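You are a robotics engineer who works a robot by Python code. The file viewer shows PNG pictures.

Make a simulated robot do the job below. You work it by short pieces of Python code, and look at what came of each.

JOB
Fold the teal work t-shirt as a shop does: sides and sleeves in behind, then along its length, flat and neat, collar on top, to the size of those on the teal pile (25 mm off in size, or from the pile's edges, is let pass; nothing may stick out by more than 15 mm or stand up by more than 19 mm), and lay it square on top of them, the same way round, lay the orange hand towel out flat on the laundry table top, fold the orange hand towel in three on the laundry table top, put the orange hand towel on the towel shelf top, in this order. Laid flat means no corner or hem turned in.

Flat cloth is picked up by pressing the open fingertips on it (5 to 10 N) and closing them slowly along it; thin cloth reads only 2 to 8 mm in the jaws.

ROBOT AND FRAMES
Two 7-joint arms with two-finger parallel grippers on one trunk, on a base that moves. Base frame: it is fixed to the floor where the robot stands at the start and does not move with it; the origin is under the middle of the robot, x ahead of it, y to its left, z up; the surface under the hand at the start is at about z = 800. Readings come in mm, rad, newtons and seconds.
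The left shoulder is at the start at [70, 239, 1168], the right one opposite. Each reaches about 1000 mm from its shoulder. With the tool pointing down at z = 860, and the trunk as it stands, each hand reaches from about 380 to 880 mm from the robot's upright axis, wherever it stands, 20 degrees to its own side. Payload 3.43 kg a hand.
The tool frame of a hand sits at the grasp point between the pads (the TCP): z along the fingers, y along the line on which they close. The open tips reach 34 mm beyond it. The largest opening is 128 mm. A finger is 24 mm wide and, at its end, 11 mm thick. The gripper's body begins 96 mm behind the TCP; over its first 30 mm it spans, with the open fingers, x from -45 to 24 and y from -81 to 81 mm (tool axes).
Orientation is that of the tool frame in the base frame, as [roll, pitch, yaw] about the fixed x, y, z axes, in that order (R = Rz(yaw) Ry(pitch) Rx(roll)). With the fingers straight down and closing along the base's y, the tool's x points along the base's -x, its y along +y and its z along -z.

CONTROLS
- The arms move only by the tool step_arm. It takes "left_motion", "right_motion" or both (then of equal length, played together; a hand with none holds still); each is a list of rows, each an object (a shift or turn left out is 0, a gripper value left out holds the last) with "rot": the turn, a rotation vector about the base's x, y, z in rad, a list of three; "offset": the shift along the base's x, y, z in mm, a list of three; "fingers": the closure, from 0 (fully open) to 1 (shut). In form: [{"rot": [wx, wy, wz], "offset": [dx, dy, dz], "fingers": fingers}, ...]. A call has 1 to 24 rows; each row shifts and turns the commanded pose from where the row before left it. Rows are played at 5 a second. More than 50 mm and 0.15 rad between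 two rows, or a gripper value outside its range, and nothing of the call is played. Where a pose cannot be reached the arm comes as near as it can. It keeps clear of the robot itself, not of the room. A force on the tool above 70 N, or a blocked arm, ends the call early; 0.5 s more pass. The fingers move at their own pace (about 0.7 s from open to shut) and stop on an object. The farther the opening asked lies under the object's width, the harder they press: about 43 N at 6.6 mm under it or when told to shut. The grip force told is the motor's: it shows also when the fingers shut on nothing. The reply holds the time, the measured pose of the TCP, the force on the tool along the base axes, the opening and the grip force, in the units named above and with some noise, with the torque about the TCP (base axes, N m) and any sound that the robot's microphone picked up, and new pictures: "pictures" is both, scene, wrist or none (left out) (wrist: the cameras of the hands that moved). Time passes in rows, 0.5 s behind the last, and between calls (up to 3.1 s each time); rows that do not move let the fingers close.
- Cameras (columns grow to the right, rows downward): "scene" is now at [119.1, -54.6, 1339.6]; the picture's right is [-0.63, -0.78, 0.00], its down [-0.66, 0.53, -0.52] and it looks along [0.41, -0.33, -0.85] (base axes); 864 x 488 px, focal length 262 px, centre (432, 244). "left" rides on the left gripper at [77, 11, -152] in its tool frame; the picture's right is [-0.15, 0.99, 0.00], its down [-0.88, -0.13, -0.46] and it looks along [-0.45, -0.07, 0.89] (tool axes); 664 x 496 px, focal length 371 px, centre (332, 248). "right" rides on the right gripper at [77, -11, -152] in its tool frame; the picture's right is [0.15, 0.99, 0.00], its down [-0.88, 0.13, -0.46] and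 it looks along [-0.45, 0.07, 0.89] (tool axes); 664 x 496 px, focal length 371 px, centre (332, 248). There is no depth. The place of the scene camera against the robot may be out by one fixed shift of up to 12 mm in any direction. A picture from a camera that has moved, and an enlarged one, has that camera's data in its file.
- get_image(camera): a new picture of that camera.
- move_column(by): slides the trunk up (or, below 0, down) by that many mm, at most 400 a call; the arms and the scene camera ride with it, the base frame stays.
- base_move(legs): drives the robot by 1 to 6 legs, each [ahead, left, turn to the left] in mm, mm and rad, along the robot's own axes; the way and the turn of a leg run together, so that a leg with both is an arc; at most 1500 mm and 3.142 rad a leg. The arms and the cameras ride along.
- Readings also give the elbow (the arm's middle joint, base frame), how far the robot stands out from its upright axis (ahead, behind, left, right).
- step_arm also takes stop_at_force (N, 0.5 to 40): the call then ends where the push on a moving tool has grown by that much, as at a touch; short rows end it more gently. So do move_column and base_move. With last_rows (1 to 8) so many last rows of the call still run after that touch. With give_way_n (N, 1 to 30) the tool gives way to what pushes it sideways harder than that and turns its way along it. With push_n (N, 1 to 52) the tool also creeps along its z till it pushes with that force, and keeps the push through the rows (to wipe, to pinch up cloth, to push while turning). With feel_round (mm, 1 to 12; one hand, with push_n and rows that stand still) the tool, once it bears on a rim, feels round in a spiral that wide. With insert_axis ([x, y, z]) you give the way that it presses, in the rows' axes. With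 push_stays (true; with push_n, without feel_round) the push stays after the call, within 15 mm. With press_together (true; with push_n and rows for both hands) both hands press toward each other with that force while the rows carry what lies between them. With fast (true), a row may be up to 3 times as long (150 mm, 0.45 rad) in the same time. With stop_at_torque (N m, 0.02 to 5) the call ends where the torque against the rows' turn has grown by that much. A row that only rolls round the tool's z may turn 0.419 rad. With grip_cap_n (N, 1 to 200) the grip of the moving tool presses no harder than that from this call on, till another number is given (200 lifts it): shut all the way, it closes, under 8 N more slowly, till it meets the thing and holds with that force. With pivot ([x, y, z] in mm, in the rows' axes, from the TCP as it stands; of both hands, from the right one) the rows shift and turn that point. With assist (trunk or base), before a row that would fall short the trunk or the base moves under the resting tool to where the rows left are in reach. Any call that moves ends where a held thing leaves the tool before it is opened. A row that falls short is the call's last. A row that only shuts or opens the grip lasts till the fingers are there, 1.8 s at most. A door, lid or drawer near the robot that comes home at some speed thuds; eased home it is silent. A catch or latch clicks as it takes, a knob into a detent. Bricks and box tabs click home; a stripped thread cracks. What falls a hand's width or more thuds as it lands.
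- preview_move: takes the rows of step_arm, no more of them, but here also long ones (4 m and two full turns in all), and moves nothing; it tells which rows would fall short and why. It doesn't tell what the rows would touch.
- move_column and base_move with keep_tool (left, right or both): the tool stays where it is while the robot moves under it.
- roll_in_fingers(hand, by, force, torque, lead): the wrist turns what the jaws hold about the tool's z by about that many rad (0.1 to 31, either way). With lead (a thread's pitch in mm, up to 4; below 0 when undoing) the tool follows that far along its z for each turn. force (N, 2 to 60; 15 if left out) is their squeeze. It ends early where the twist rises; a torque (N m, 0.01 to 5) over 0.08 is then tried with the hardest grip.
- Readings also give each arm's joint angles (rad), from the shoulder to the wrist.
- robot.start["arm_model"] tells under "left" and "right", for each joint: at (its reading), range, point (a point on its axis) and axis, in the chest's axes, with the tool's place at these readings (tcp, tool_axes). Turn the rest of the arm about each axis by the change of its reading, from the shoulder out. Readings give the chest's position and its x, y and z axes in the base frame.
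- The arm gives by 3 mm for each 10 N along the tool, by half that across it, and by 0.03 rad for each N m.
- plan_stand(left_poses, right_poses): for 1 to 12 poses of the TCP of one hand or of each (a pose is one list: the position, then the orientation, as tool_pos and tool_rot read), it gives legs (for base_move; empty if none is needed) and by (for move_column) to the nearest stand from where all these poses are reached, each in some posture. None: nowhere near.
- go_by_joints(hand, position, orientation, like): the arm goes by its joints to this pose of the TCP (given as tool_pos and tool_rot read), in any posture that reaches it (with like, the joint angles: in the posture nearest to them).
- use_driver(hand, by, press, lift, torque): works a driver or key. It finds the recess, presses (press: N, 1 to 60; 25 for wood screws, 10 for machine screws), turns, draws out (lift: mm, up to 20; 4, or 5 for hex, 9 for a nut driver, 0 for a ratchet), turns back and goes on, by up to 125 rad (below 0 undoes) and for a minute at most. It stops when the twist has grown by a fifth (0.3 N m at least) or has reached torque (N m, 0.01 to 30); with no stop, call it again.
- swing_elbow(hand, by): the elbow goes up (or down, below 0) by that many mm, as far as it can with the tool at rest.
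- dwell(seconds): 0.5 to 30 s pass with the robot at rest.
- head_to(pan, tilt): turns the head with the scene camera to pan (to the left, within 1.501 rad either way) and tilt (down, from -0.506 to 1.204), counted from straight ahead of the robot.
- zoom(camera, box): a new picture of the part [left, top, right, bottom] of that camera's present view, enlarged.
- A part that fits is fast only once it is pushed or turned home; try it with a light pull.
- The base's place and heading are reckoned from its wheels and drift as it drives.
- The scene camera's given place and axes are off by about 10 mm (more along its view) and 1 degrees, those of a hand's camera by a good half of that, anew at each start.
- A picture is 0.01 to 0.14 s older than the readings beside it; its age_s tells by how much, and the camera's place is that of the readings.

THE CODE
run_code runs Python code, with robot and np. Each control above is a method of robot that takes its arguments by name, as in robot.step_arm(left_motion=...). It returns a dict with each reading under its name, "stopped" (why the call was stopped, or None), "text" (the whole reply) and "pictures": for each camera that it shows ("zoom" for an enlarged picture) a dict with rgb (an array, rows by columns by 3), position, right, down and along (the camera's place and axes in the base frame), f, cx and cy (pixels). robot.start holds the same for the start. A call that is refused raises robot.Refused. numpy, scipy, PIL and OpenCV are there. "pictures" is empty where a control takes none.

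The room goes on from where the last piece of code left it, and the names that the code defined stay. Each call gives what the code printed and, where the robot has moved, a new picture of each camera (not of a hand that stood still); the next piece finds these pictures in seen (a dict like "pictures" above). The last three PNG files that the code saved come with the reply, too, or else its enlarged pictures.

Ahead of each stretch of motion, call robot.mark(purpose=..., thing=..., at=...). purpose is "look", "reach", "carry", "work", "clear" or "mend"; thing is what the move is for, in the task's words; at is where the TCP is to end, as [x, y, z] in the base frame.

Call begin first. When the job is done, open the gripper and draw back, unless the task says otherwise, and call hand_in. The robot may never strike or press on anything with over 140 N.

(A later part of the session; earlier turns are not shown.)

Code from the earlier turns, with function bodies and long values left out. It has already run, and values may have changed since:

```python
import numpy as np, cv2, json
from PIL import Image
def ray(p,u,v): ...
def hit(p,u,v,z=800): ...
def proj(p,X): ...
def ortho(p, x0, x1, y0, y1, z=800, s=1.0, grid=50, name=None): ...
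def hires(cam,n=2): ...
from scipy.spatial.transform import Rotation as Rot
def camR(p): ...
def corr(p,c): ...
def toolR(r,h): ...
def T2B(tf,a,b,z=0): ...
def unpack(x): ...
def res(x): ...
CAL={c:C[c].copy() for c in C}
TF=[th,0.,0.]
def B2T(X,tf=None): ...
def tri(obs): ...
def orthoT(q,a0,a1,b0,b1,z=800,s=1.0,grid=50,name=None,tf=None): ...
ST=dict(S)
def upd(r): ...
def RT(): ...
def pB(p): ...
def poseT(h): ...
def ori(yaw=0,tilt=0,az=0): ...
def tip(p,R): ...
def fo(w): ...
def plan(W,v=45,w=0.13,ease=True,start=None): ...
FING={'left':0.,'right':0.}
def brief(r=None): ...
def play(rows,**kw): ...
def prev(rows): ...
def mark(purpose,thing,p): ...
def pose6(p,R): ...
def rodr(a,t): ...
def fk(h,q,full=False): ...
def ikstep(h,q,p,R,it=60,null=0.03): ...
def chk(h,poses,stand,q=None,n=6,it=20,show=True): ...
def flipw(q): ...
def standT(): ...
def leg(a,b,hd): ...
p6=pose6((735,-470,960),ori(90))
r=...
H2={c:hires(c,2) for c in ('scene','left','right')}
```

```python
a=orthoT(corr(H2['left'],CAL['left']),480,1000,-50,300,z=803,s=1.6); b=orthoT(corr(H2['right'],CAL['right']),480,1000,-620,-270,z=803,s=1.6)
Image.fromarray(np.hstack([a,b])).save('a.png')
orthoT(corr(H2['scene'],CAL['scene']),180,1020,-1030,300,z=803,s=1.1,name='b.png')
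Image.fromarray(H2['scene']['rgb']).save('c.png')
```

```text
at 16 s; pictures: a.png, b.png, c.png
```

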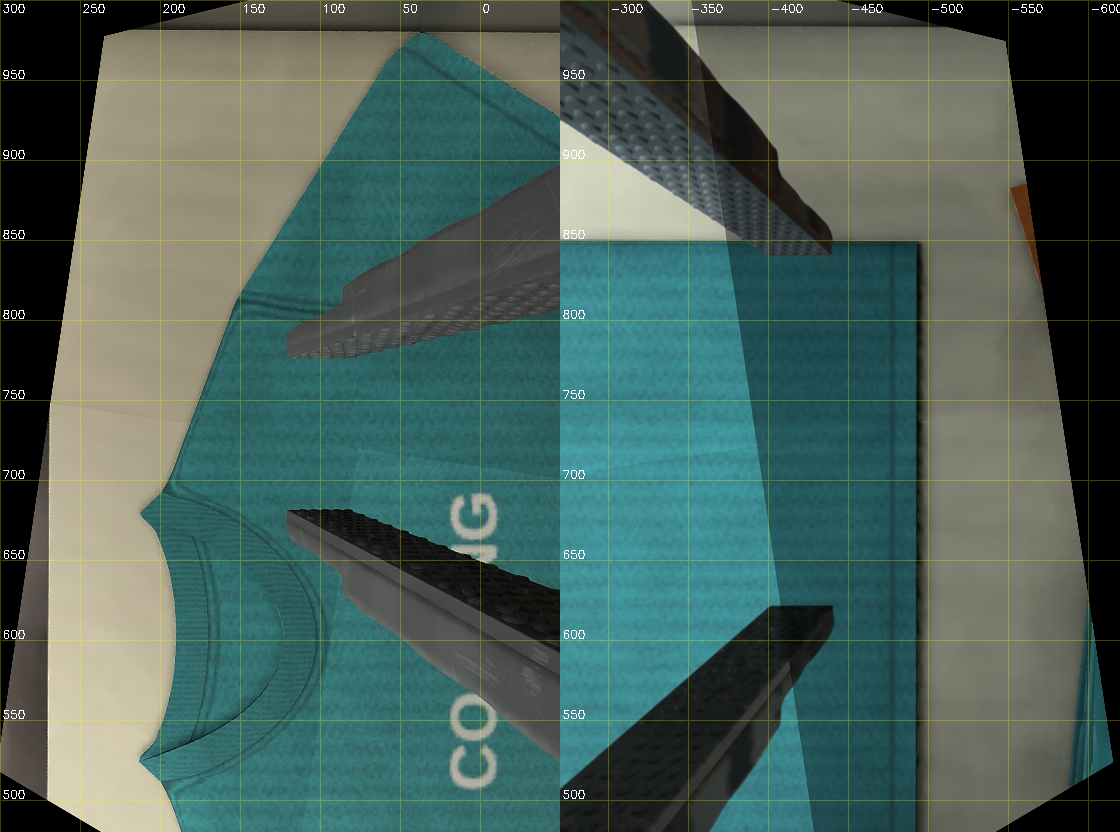

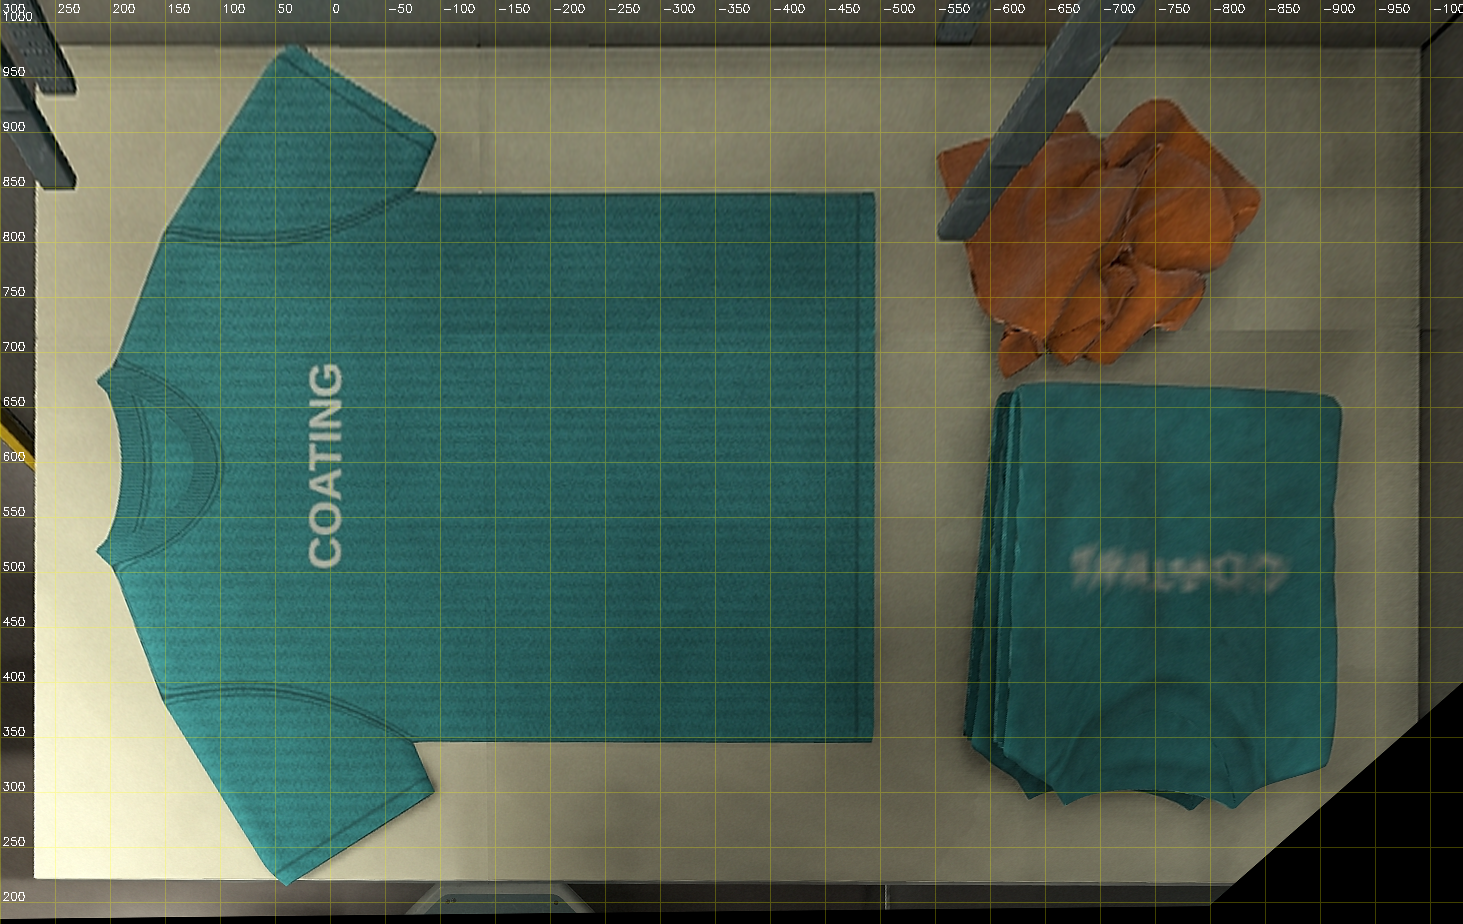

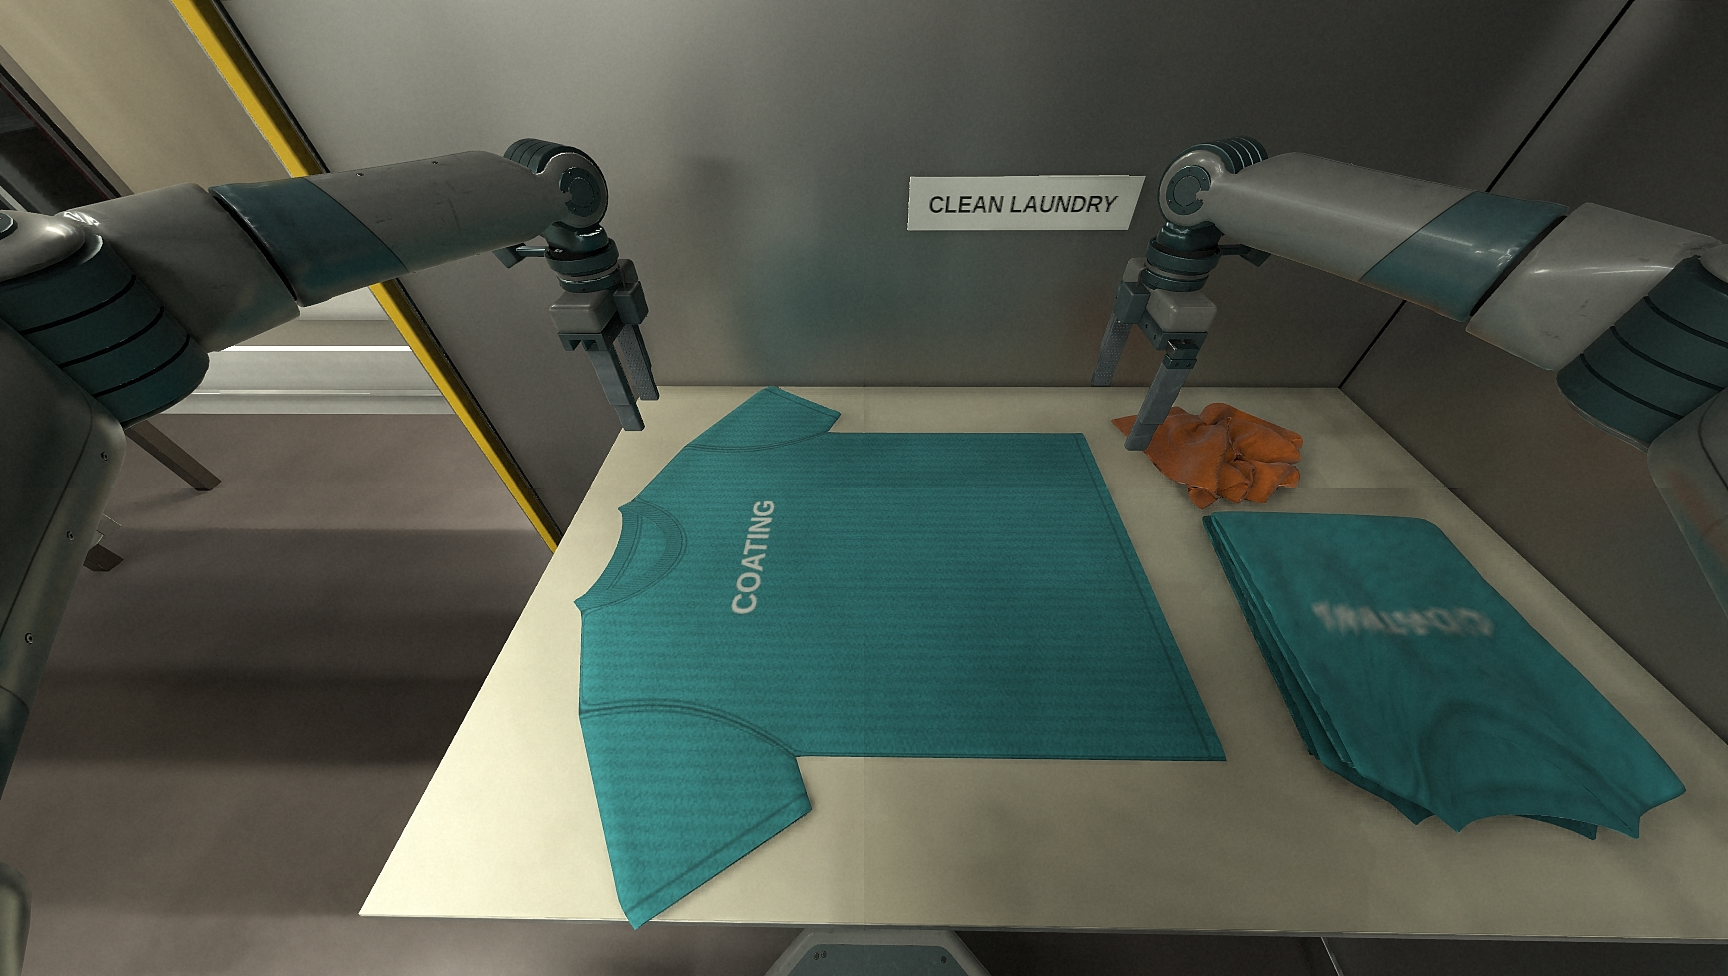

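```python
mark('reach','teal work t-shirt',(743,153,836))
play(plan({'left':[((743,153,846),ori(-90),fo(56))],'right':[((743,-474,846),ori(90),fo(56))]},v=35))
brief()
r=play({h:[dict(offset=[0,0,0])]*5 for h in('left','right')},push_n=7)
print(r['text']); brief()
```

```text
t=17.3 stopped=None chest z=1169.8
 left: tcp[742.6 153.3 846.1] tip[742.5 153.2 812.1] z[-0. -0. -1.] x[ 0.  1. -0.] F[ 0.5 -0.1  0.4] w=55.3 g=0.1 q=[ 1.54  0.61 -1.76  1.17  1.63 -1.36 -1.02] el[ 438.  298. 1152.]
 right: tcp[ 742.  -473.3  846.5] tip[ 742.  -473.6  812.5] z[ 0.   -0.01 -1.  ] x[ 0.   -1.    0.01] F[ 0.8 -1.1 -0.6] w=56.0 g=0.0 q=[ 1.47  0.62 -1.62  1.18  1.53 -1.44 -1.  ] el[ 436. -623. 1132.]
time: 18.7
left_tool_pos: [712.4, 260.5, 836.3]
left_tool_rot: [3.142, 0.004, 1.717]
left_contact_force: [0.7, -0.2, 6.1]
left_mean force: [0.51, -0.1, 1.34]
left_ft_torque: [0.01, 0.16, -0.02]
left_gripper_width: 55.3
left_grip_force: 0.1
left_joint angles: [1.518, 0.607, -1.758, 1.152, 1.62, -1.351, -1.028]
left_elbow: [392.0, 357.0, 1145.0]
right_tool_pos: [803.7, -359.8, 836.3]
right_tool_rot: [-3.138, -0.007, -1.422]
right_contact_force: [-0.1, -0.5, 8.4]
right_mean force: [0.8, -0.43, 1.48]
right_ft_torque: [-0.07, 0.31, 0.02]
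right_gripper_width: 56.0
right_grip_force: 0.2
right_joint angles: [1.452, 0.609, -1.618, 1.159, 1.518, -1.424, -1.016]
right_elbow: [524.0, -549.0, 1125.0]
left joints allow a turn about the tool's z of: [1.92, -4.014]
right joints allow a turn about the tool's z of: [4.014, -1.92]
trunk travel left (down, up): [-648.0, 292.0]
robot x, y, heading: [21.7, -164.1, 0.147]
stands out: [810.0, 300.0, 540.0, 530.0]
chest position: [28.4, -159.2, 1170.1]
chest axes: [[0.9893, 0.1458, -0.0034], [-0.1458, 0.9893, -0.0002], [0.0033, 0.0006, 1.0]]
head pan, tilt: [-0.002, 0.78]
t=18.7 stopped=None chest z=1170.1
 left: tcp[742.9 153.3 836.3] tip[742.9 153.2 802.3] z[-0. -0. -1.] x[ 0.  1. -0.] F[ 0.7 -0.3  6.1] w=55.3 g=0.1 q=[ 1.52  0.61 -1.76  1.15  1.62 -1.35 -1.03] el[ 440.  296. 1145.]
 right: tcp[ 742.3 -473.7  836.3] tip[ 742.4 -473.9  802.3] z[ 0.   -0.01 -1.  ] x[ 0.   -1.    0.01] F[-0.2 -0.5  8.4] w=56.0 g=0.2 q=[ 1.45  0.61 -1.62  1.16  1.52 -1.42 -1.02] el[ 438. -620. 1125.]
at 19 s; pictures: scene, right, left
```

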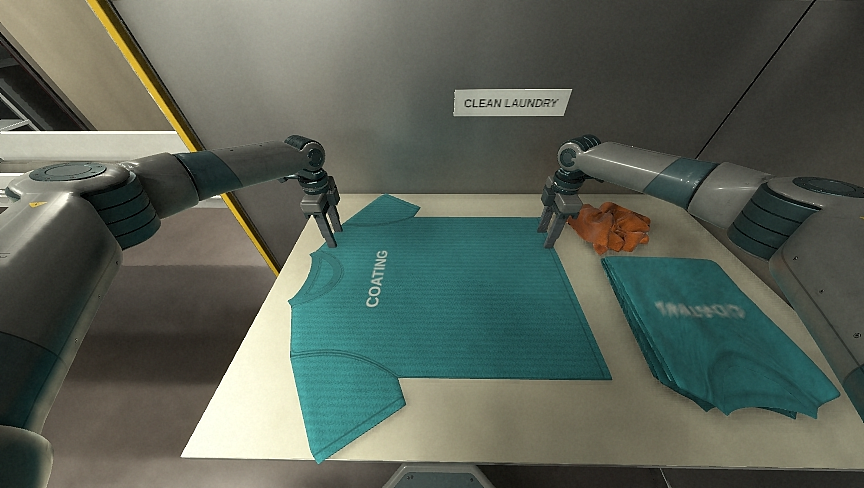

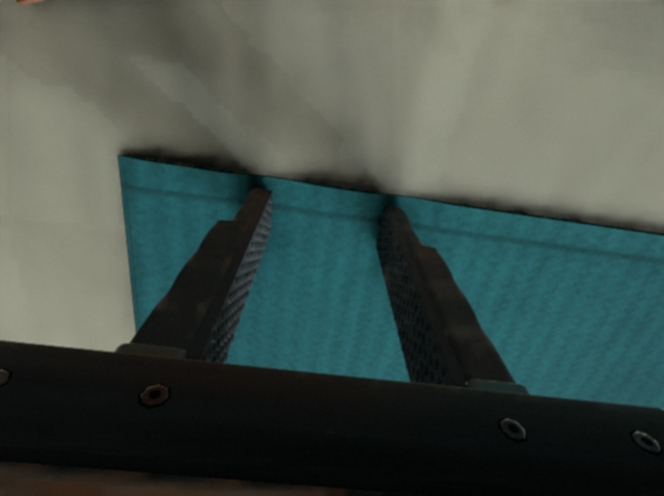

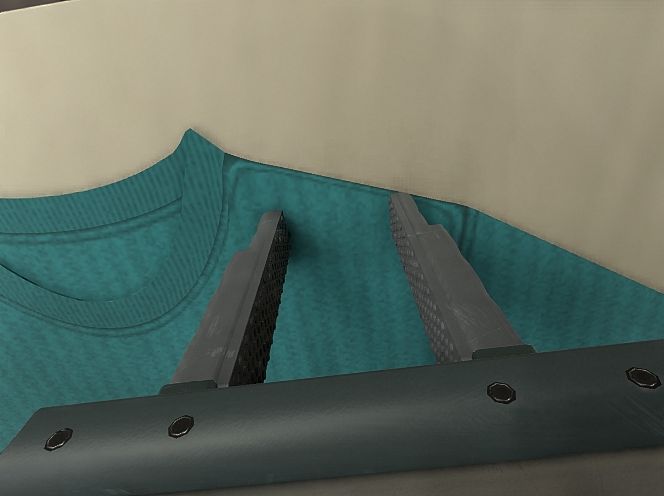

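```python
def closerows(hs,n=10): return {h:[dict(offset=[0,0,0],fingers=round(float(f),4)) for f in np.linspace(FING[h],1,n+1)[1:]]+[dict(offset=[0,0,0],fingers=1.0)] for h in hs}
def zm(cam,box): return robot.zoom(camera=cam,box=box)['pictures']['zoom']
def sv(ims,name='a.png'):
    ims=[i['rgb'] if isinstance(i,dict) else i for i in ims]; h=max(i.shape[0] for i in ims)
    Image.fromarray(np.hstack([np.pad(i,((0,h-i.shape[0]),(0,0),(0,0))) for i in ims])).save(name)
r=play(closerows(('left','right')),push_n=7); brief()
sv([zm('left',[230,130,450,295]),zm('right',[220,130,440,295])])
```

```text
t=27.7 stopped=None chest z=1169.8
 left: tcp[743.  152.9 836.3] tip[743.1 152.8 802.3] z[ 0. -0. -1.] x[-0.01  1.   -0.  ] F[0.8 0.3 7.1] w=3.2 g=42.9 q=[ 1.52  0.61 -1.75  1.15  1.62 -1.35 -1.02] el[ 440.  296. 1144.]
 right: tcp[ 742.8 -473.5  836.5] tip[ 743.  -473.6  802.5] z[ 0.   -0.01 -1.  ] x[-0. -1.  0.] F[1.7 0.7 6.8] w=6.3 g=7.6 q=[ 1.45  0.61 -1.61  1.16  1.52 -1.43 -1.01] el[ 438. -620. 1124.]
at 28 s; pictures: scene, right, left, a.png
```

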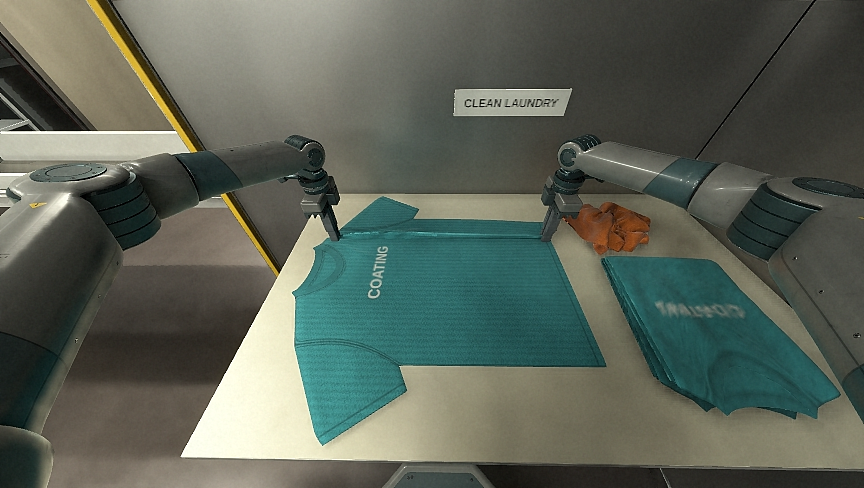

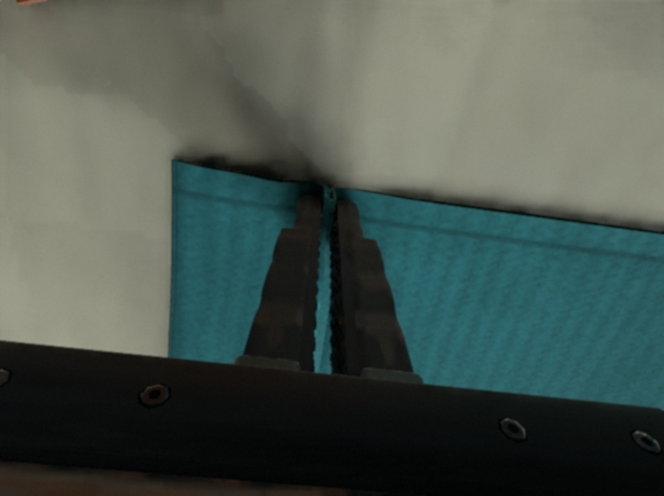

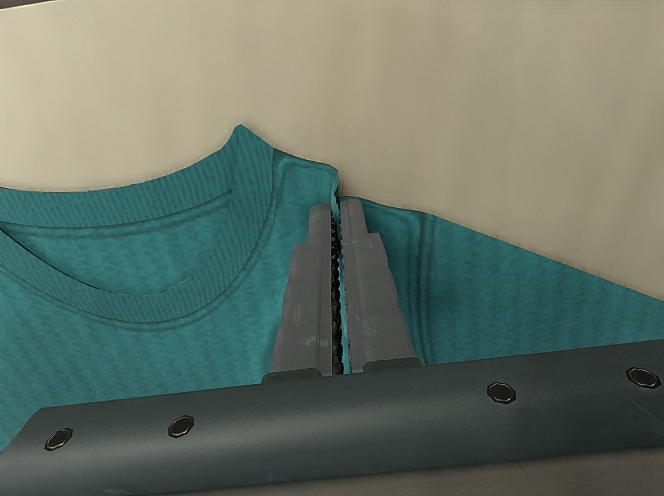

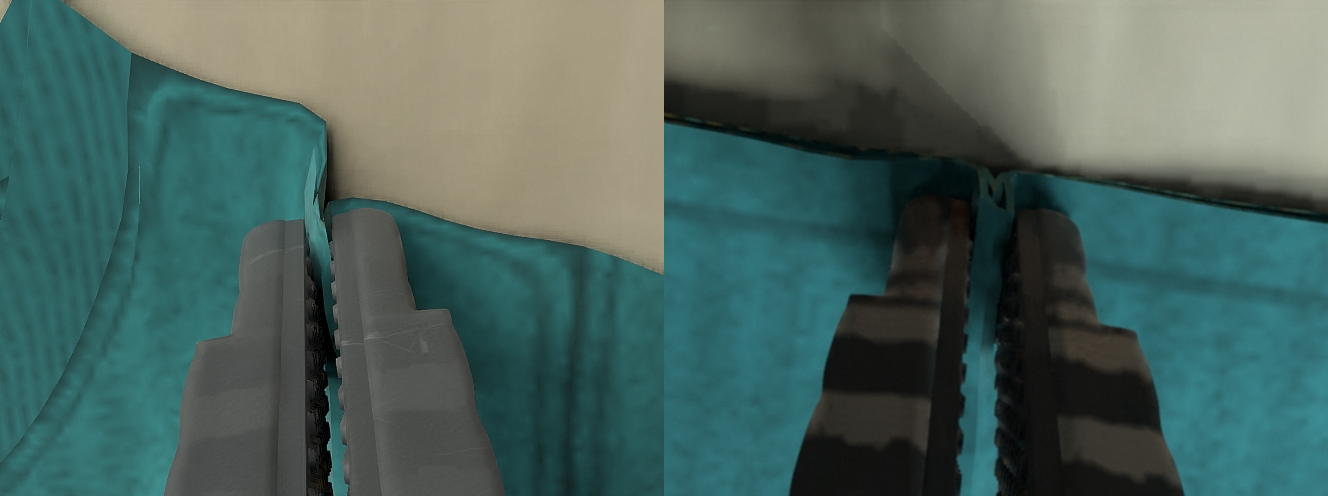

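```python
r=robot.get_image(camera='right'); print(r['text'][:300])
mark('work','teal work t-shirt',(770,153,960))
play(plan({'left':[((775,153,970),ori(-90,15),1)],'right':[((775,-474,970),ori(90,15),1)]},v=35)); brief()
sv([zm('left',[130,100,530,400]),zm('right',[130,100,530,400])])
```

```text
taken
t=29.6 stopped=None chest z=1166.3
 left: tcp[775.4 153.1 966.8] tip[784.1 153.2 933.9] z[ 0.26  0.   -0.97] x[0. 1. 0.] F[-0.1 -0.3 -0.3] w=3.2 g=42.3 q=[ 1.7   0.69 -1.71  1.34  1.52 -1.33 -0.92] el[ 418.  326. 1207.]
 right: tcp[ 775.  -474.5  964.1] tip[ 783.7 -474.5  931.2] z[ 0.25  0.   -0.97] x[ 0. -1.  0.] F[ 0.2  0.6 -1.6] w=3.5 g=43.0 q=[ 1.61  0.69 -1.57  1.34  1.44 -1.4  -0.92] el[ 420. -651. 1182.]
at 30 s; pictures: scene, right, left, a.png
```

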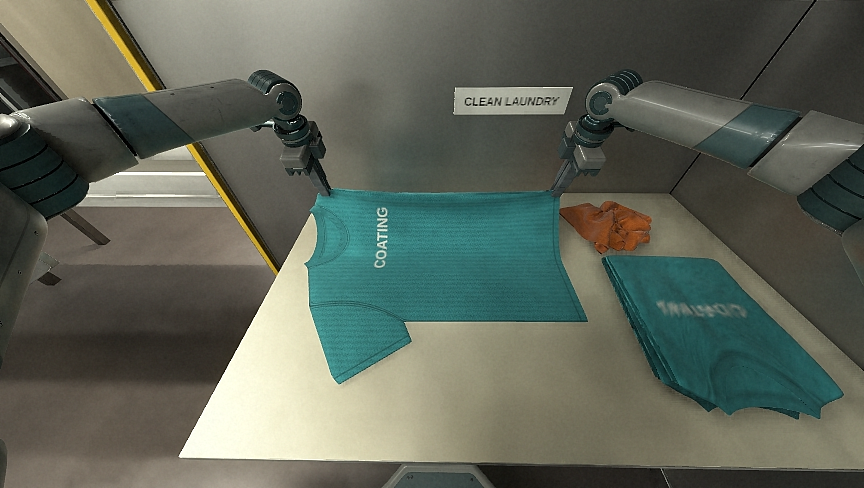

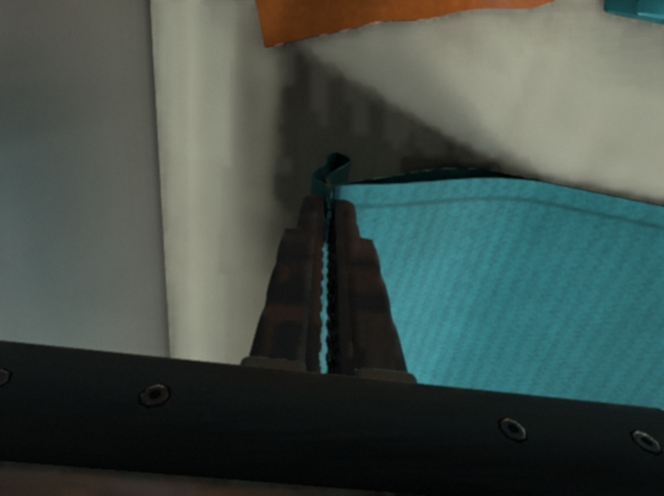

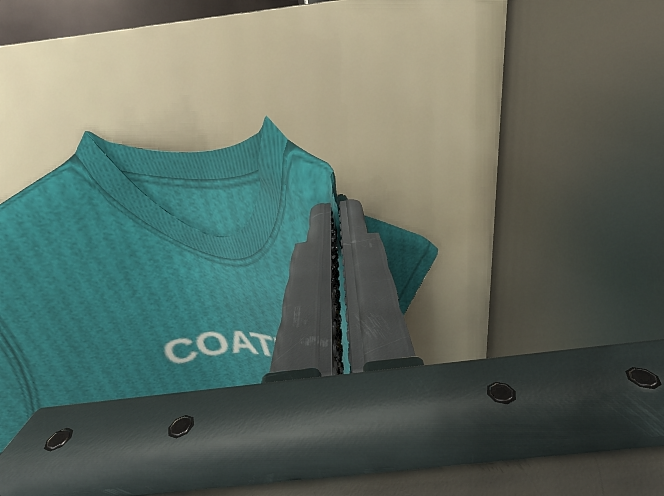

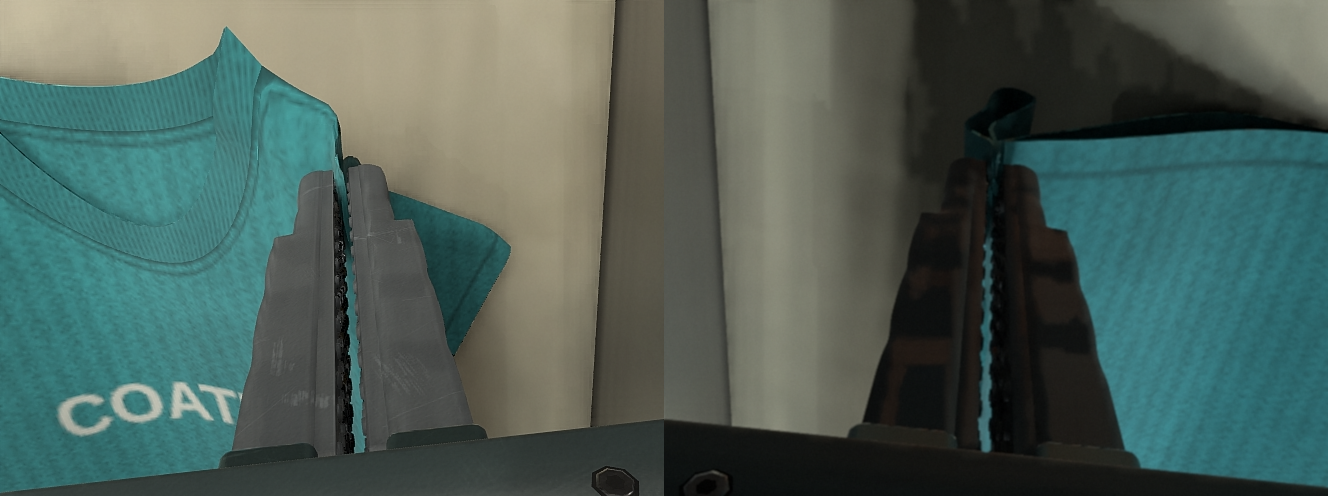

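```python
RL,RR=ori(-90,55),ori(90,55)
mark('work','teal work t-shirt',tip((915,156,1335),RL))
play(plan({'left':[(tip((915,156,1075),RL),RL,1)],'right':[(tip((915,-477,1075),RR),RR,1)]},v=35)); brief()
r=upd(robot.move_column(by=260)); brief()
```

```text
t=32.1 stopped=None chest z=1168.5
 left: tcp[ 886.3  155.8 1093.7] tip[ 914.1  155.8 1074.1] z[ 0.82 -0.   -0.58] x[0. 1. 0.] F[-1.6 -0.3 -0.2] w=3.2 g=42.8 q=[ 1.72  0.74 -1.66  1.42  0.96 -0.91 -0.65] el[ 406.  342. 1218.]
 right: tcp[ 886.4 -477.1 1094.7] tip[ 914.2 -477.1 1075.2] z[ 0.82 -0.   -0.57] x[ 0. -1.  0.] F[-0.8 -0.3 -0.1] w=3.4 g=43.5 q=[ 1.64  0.74 -1.51  1.43  0.92 -0.97 -0.7 ] el[ 409. -665. 1194.]
t=36.3 stopped=None chest z=1424.5
 left: tcp[ 887.2  155.9 1352.8] tip[ 915.1  155.8 1333.3] z[ 0.82 -0.   -0.57] x[0. 1. 0.] F[-1.3  0.3  0. ] w=3.2 g=42.8 q=[ 1.74  0.74 -1.68  1.43  0.97 -0.9  -0.64] el[ 405.  343. 1479.]
 right: tcp[ 887.5 -476.9 1352.9] tip[ 915.3 -476.9 1333.4] z[ 0.82 -0.   -0.57] x[ 0. -1.  0.] F[-0.5  0.2 -0.5] w=3.4 g=43.1 q=[ 1.65  0.74 -1.52  1.43  0.92 -0.97 -0.7 ] el[ 408. -665. 1453.]
at 36 s; pictures: scene, right, left
```

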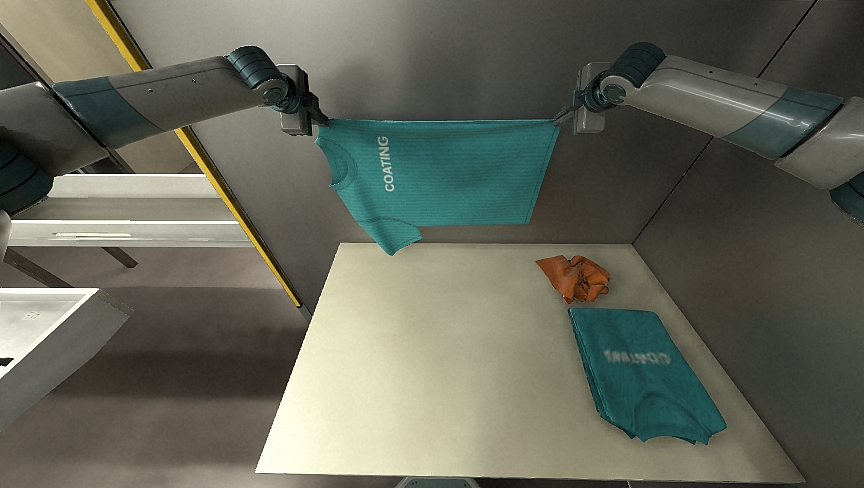

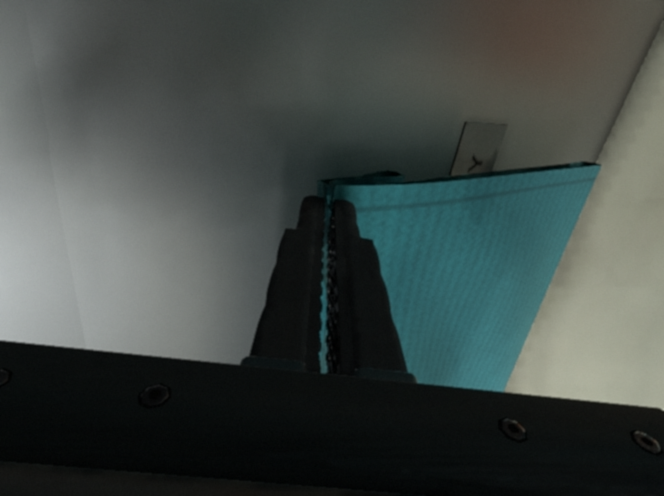

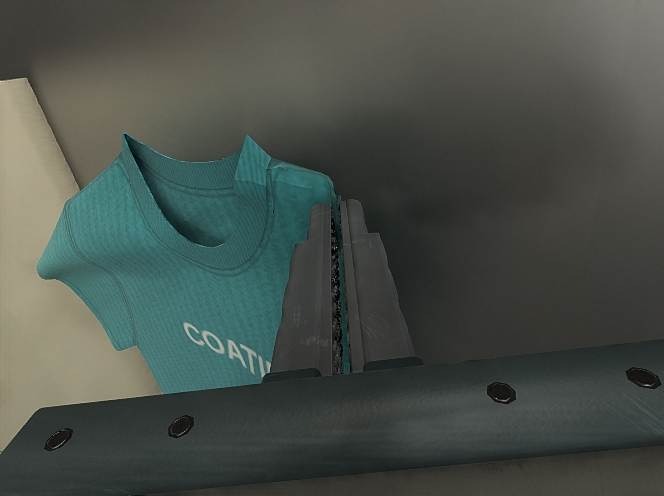

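```python
zs=zm('scene',[310,170,470,280]); zl=zm('left',[0,160,280,370]); sv([zs,zl])
qs=corr(seen['scene'],CAL['scene']); ql=corr(seen['left'],CAL['left']); qr=corr(seen['right'],CAL['right'])
for n,o in [('tip',[(qs,392,255),(ql,42,274)]),('cuffb',[(qs,422,238),(ql,118,350)]),('hem',[(qs,530,223),(qr,599,164)]),('col',[(qs,329,186),(ql,124,134)])]:
    X,e=tri(o); print(n,B2T(X).round(),e)
```

```text
tip [884.  26. 828.] [0.0, 0.1]
cuffb [901. -98. 908.] [0.3, 0.8]
hem [ 923. -499.  968.] [0.9, 3.7]
col [ 923.  206. 1126.] [0.5, 2.6]
at 37 s; pictures: a.png
```

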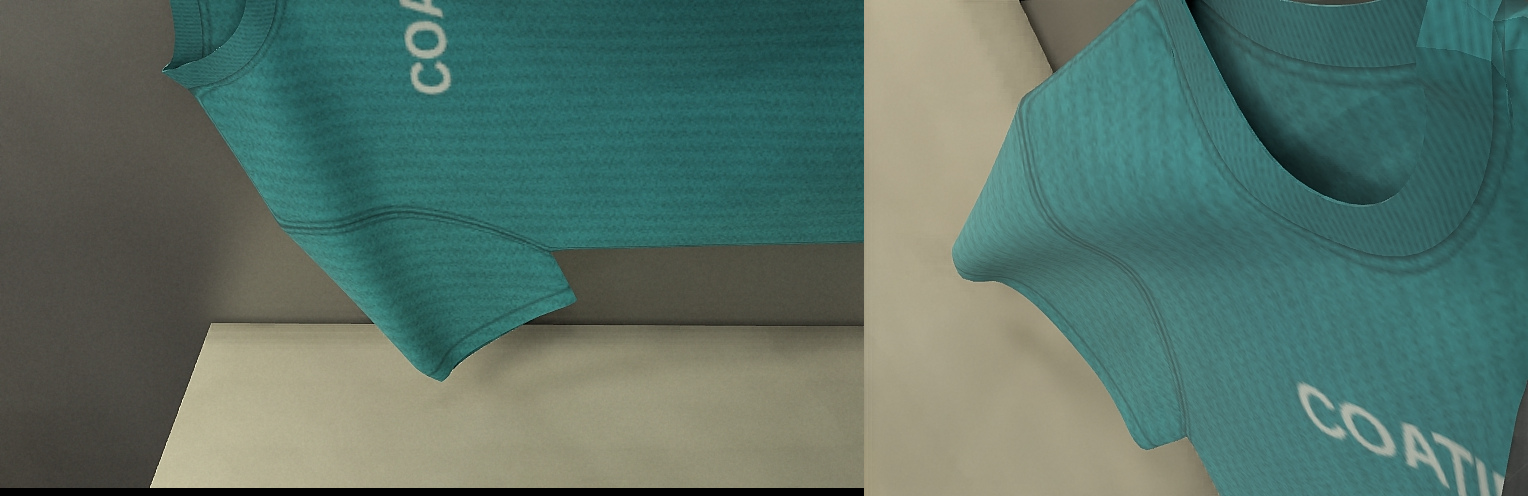

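```python
def both(pts,bl,br,yl=-90,yr=90,f=1):
    W={'left':[],'right':[]}
    for a,z,t in pts:
        for h,b,y in(('left',bl,yl),('right',br,yr)):
            R=ori(y,t); W[h].append((tip((a,b,z),R),R,f))
    return W
full=[(870,1295,55),(770,1235,54),(640,1130,52),(470,975,48),(325,825,45)]
prev(plan(both(full,156,-477)))
mark('work','teal work t-shirt',tip((325,156,815),ori(-90,45)))
play(plan(both(full[:3],156,-477),v=30)); brief()
```

```text
19 rows: every row is in reach
t=40.4 stopped=None chest z=1427.9
 left: tcp[ 612.7  156.1 1152.1] tip[ 639.6  156.1 1131.3] z[ 0.79 -0.   -0.61] x[0. 1. 0.] F[-0.4 -0.2  0.7] w=3.2 g=43.5 q=[ 1.38  1.13 -1.77  2.3   0.31 -1.16 -0.04] el[ 278.  451. 1381.]
 right: tcp[ 612.2 -477.8 1153.1] tip[ 639.1 -477.7 1132.3] z[ 0.79  0.   -0.61] x[ 0. -1. -0.] F[ 0.2  0.1 -0.3] w=3.4 g=43.1 q=[ 1.24  1.13 -1.59  2.3   0.32 -1.18 -0.12] el[ 270. -775. 1358.]
at 40 s; pictures: scene, right, left
```

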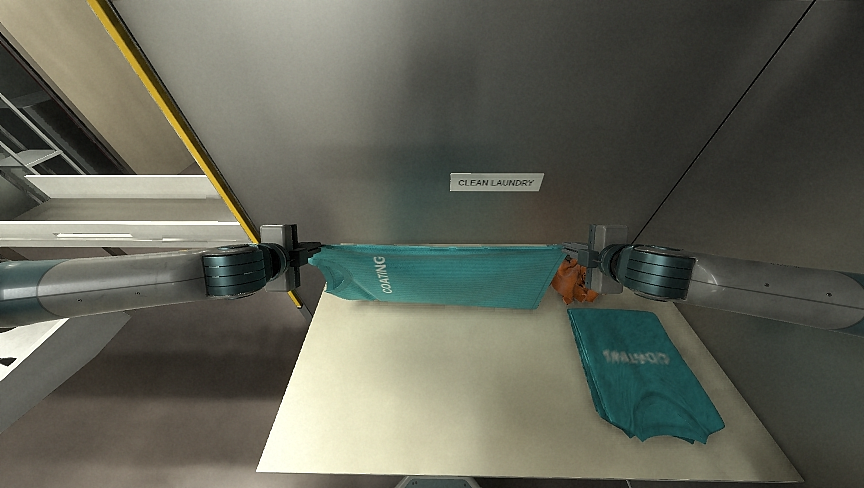

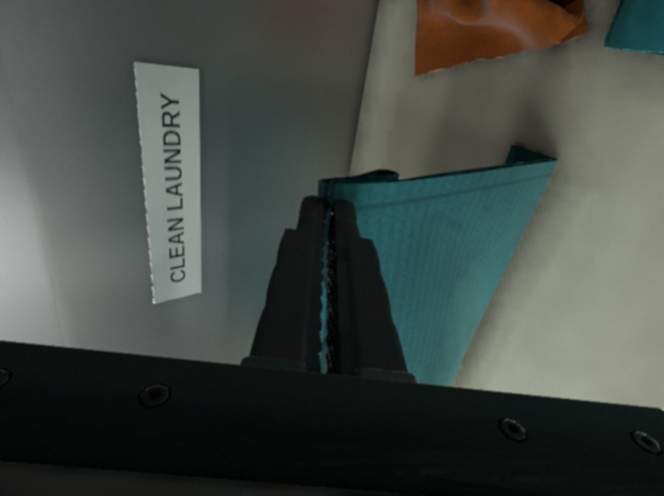

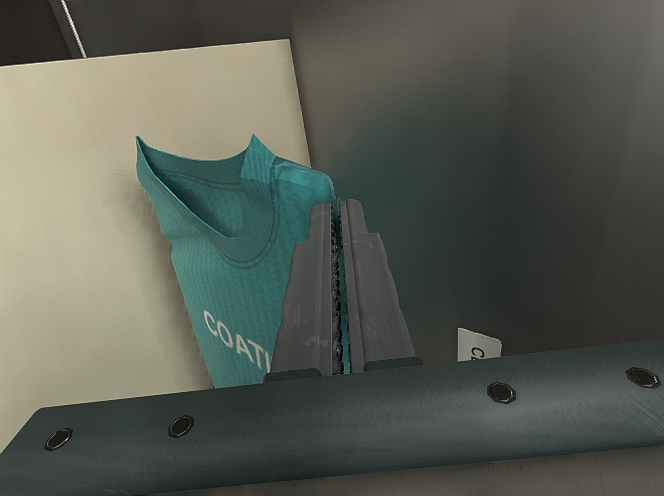

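```python
play(plan(both([(470,972,48),(370,868,46),(325,826,45)],156,-477),v=30)); brief()
def top(name='b.png',a0=180,a1=1020,b0=-1030,b1=300,z=805,s=1.1,n=3):
    global HS
    HS=hires('scene',n); return orthoT(corr(HS,CAL['scene']),a0,a1,b0,b1,z=z,s=s,name=name)
top();
```

```text
t=45.2 stopped=None chest z=1427.3
 left: tcp[300.6 155.8 850.6] tip[324.5 156.  826.5] z[ 0.7   0.01 -0.71] x[-0.01  1.    0.  ] F[-0.5  0.5  0.7] w=3.2 g=43.0 q=[ 0.56  1.02 -2.09  2.18 -0.67 -1.36  0.5 ] el[ 188.  428. 1209.]
 right: tcp[ 300.7 -476.7  849.7] tip[ 324.7 -476.7  825.6] z[ 0.71  0.   -0.71] x[-0. -1. -0.] F[-0.3  0.  -0.2] w=3.4 g=42.9 q=[ 0.44  1.04 -1.95  2.17 -0.68 -1.31  0.44] el[ 163. -757. 1205.]
at 46 s; pictures: scene, right, left, b.png
```

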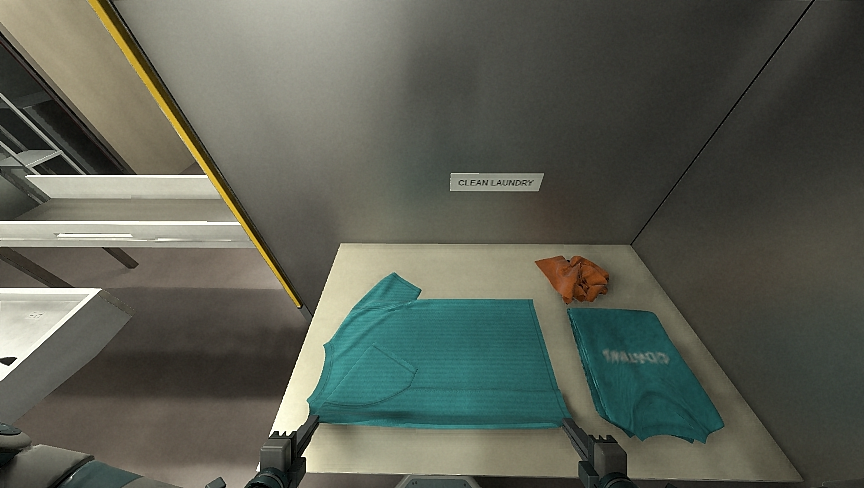

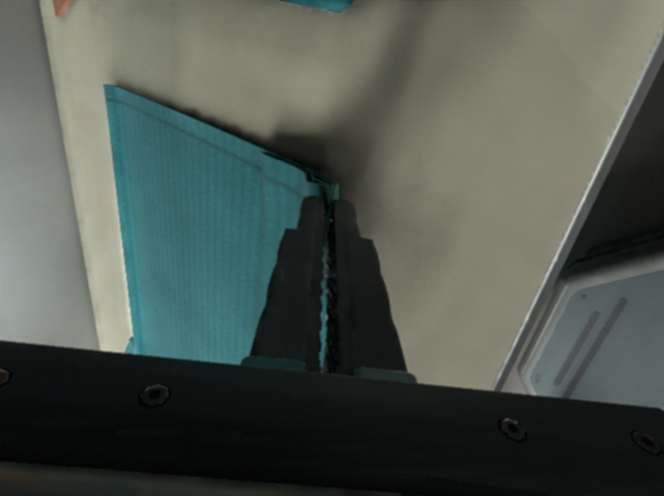

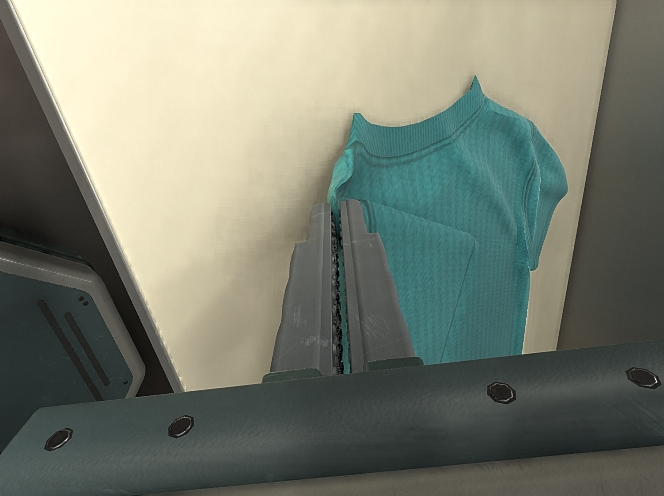

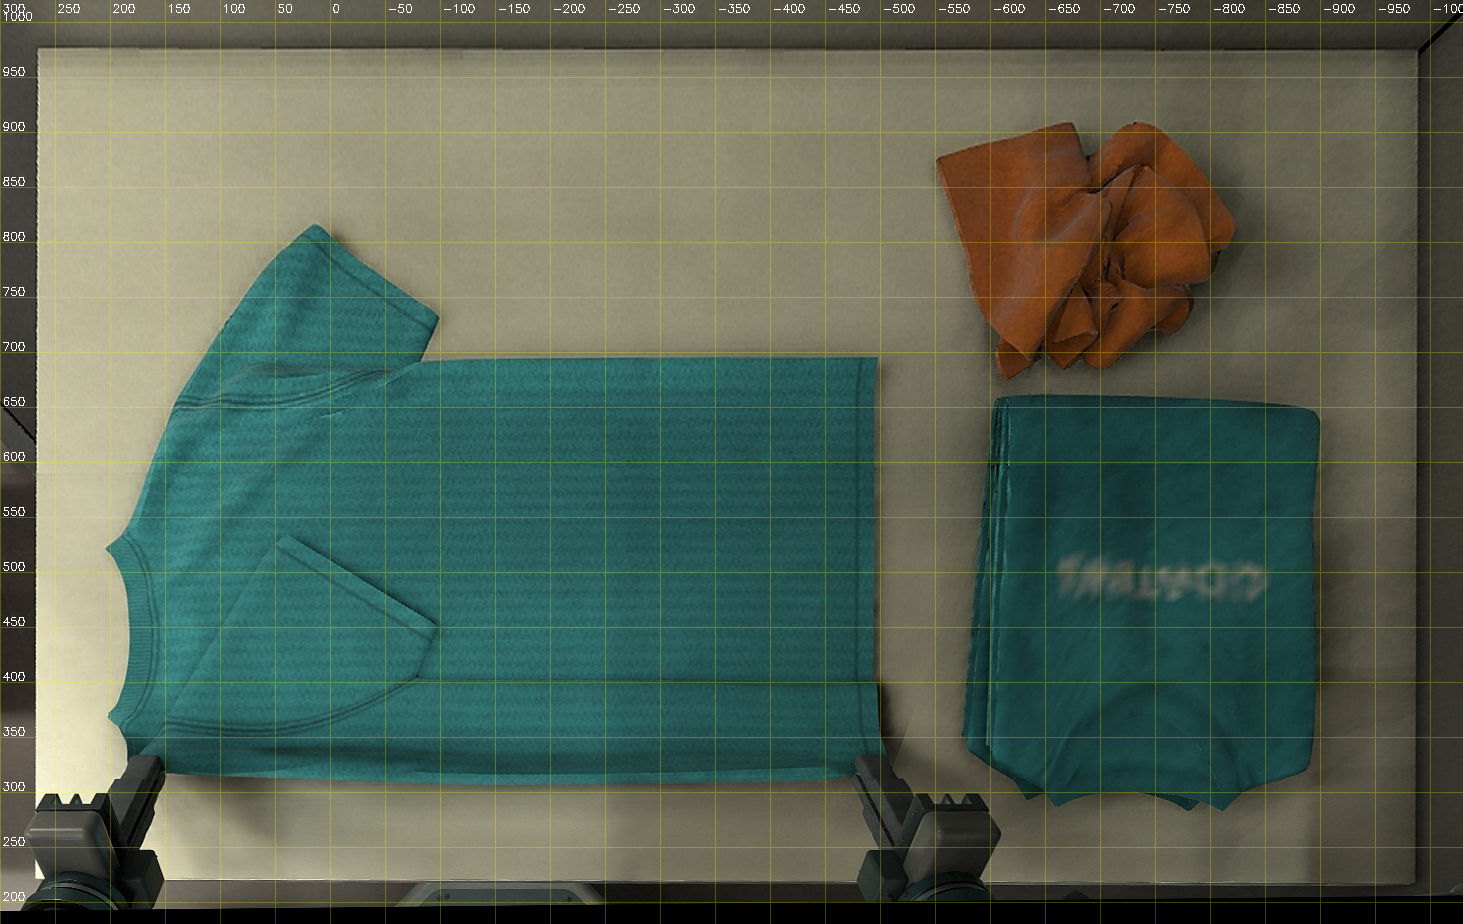

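```python
def grip(hs,w,**kw): return play({h:[dict(offset=[0,0,0],fingers=fo(w))] for h in hs},**kw)
mark('clear','teal work t-shirt',(290,156,960))
W=both([(290,850,45),(305,925,25)],156,-477,f=fo(36))
rows=plan(W,v=30)
for h in rows:
    for x in rows[h]: x['fingers']=fo(36)
    rows[h]=[dict(offset=[0,0,0],fingers=fo(36))]+rows[h]
play(rows); brief(); top();
```

```text
t=48.0 stopped=None chest z=1427.4
 left: tcp[278.7 156.3 933.4] tip[295.5 156.3 903.8] z[ 0.49 -0.   -0.87] x[-0.  1. -0.] F[-0.2  0.5  0.2] w=36.2 g=0.1 q=[ 0.74  1.19 -2.09  2.51 -0.27 -1.33  0.26] el[ 184.  464. 1279.]
 right: tcp[ 278.6 -477.3  933.3] tip[ 295.4 -477.3  903.7] z[ 0.49 -0.   -0.87] x[-0. -1. -0.] F[ 0.5 -0.3 -1. ] w=36.4 g=0.0 q=[ 0.61  1.2  -1.93  2.51 -0.26 -1.34  0.2 ] el[ 166. -789. 1269.]
at 48 s; pictures: scene, right, left, b.png
```

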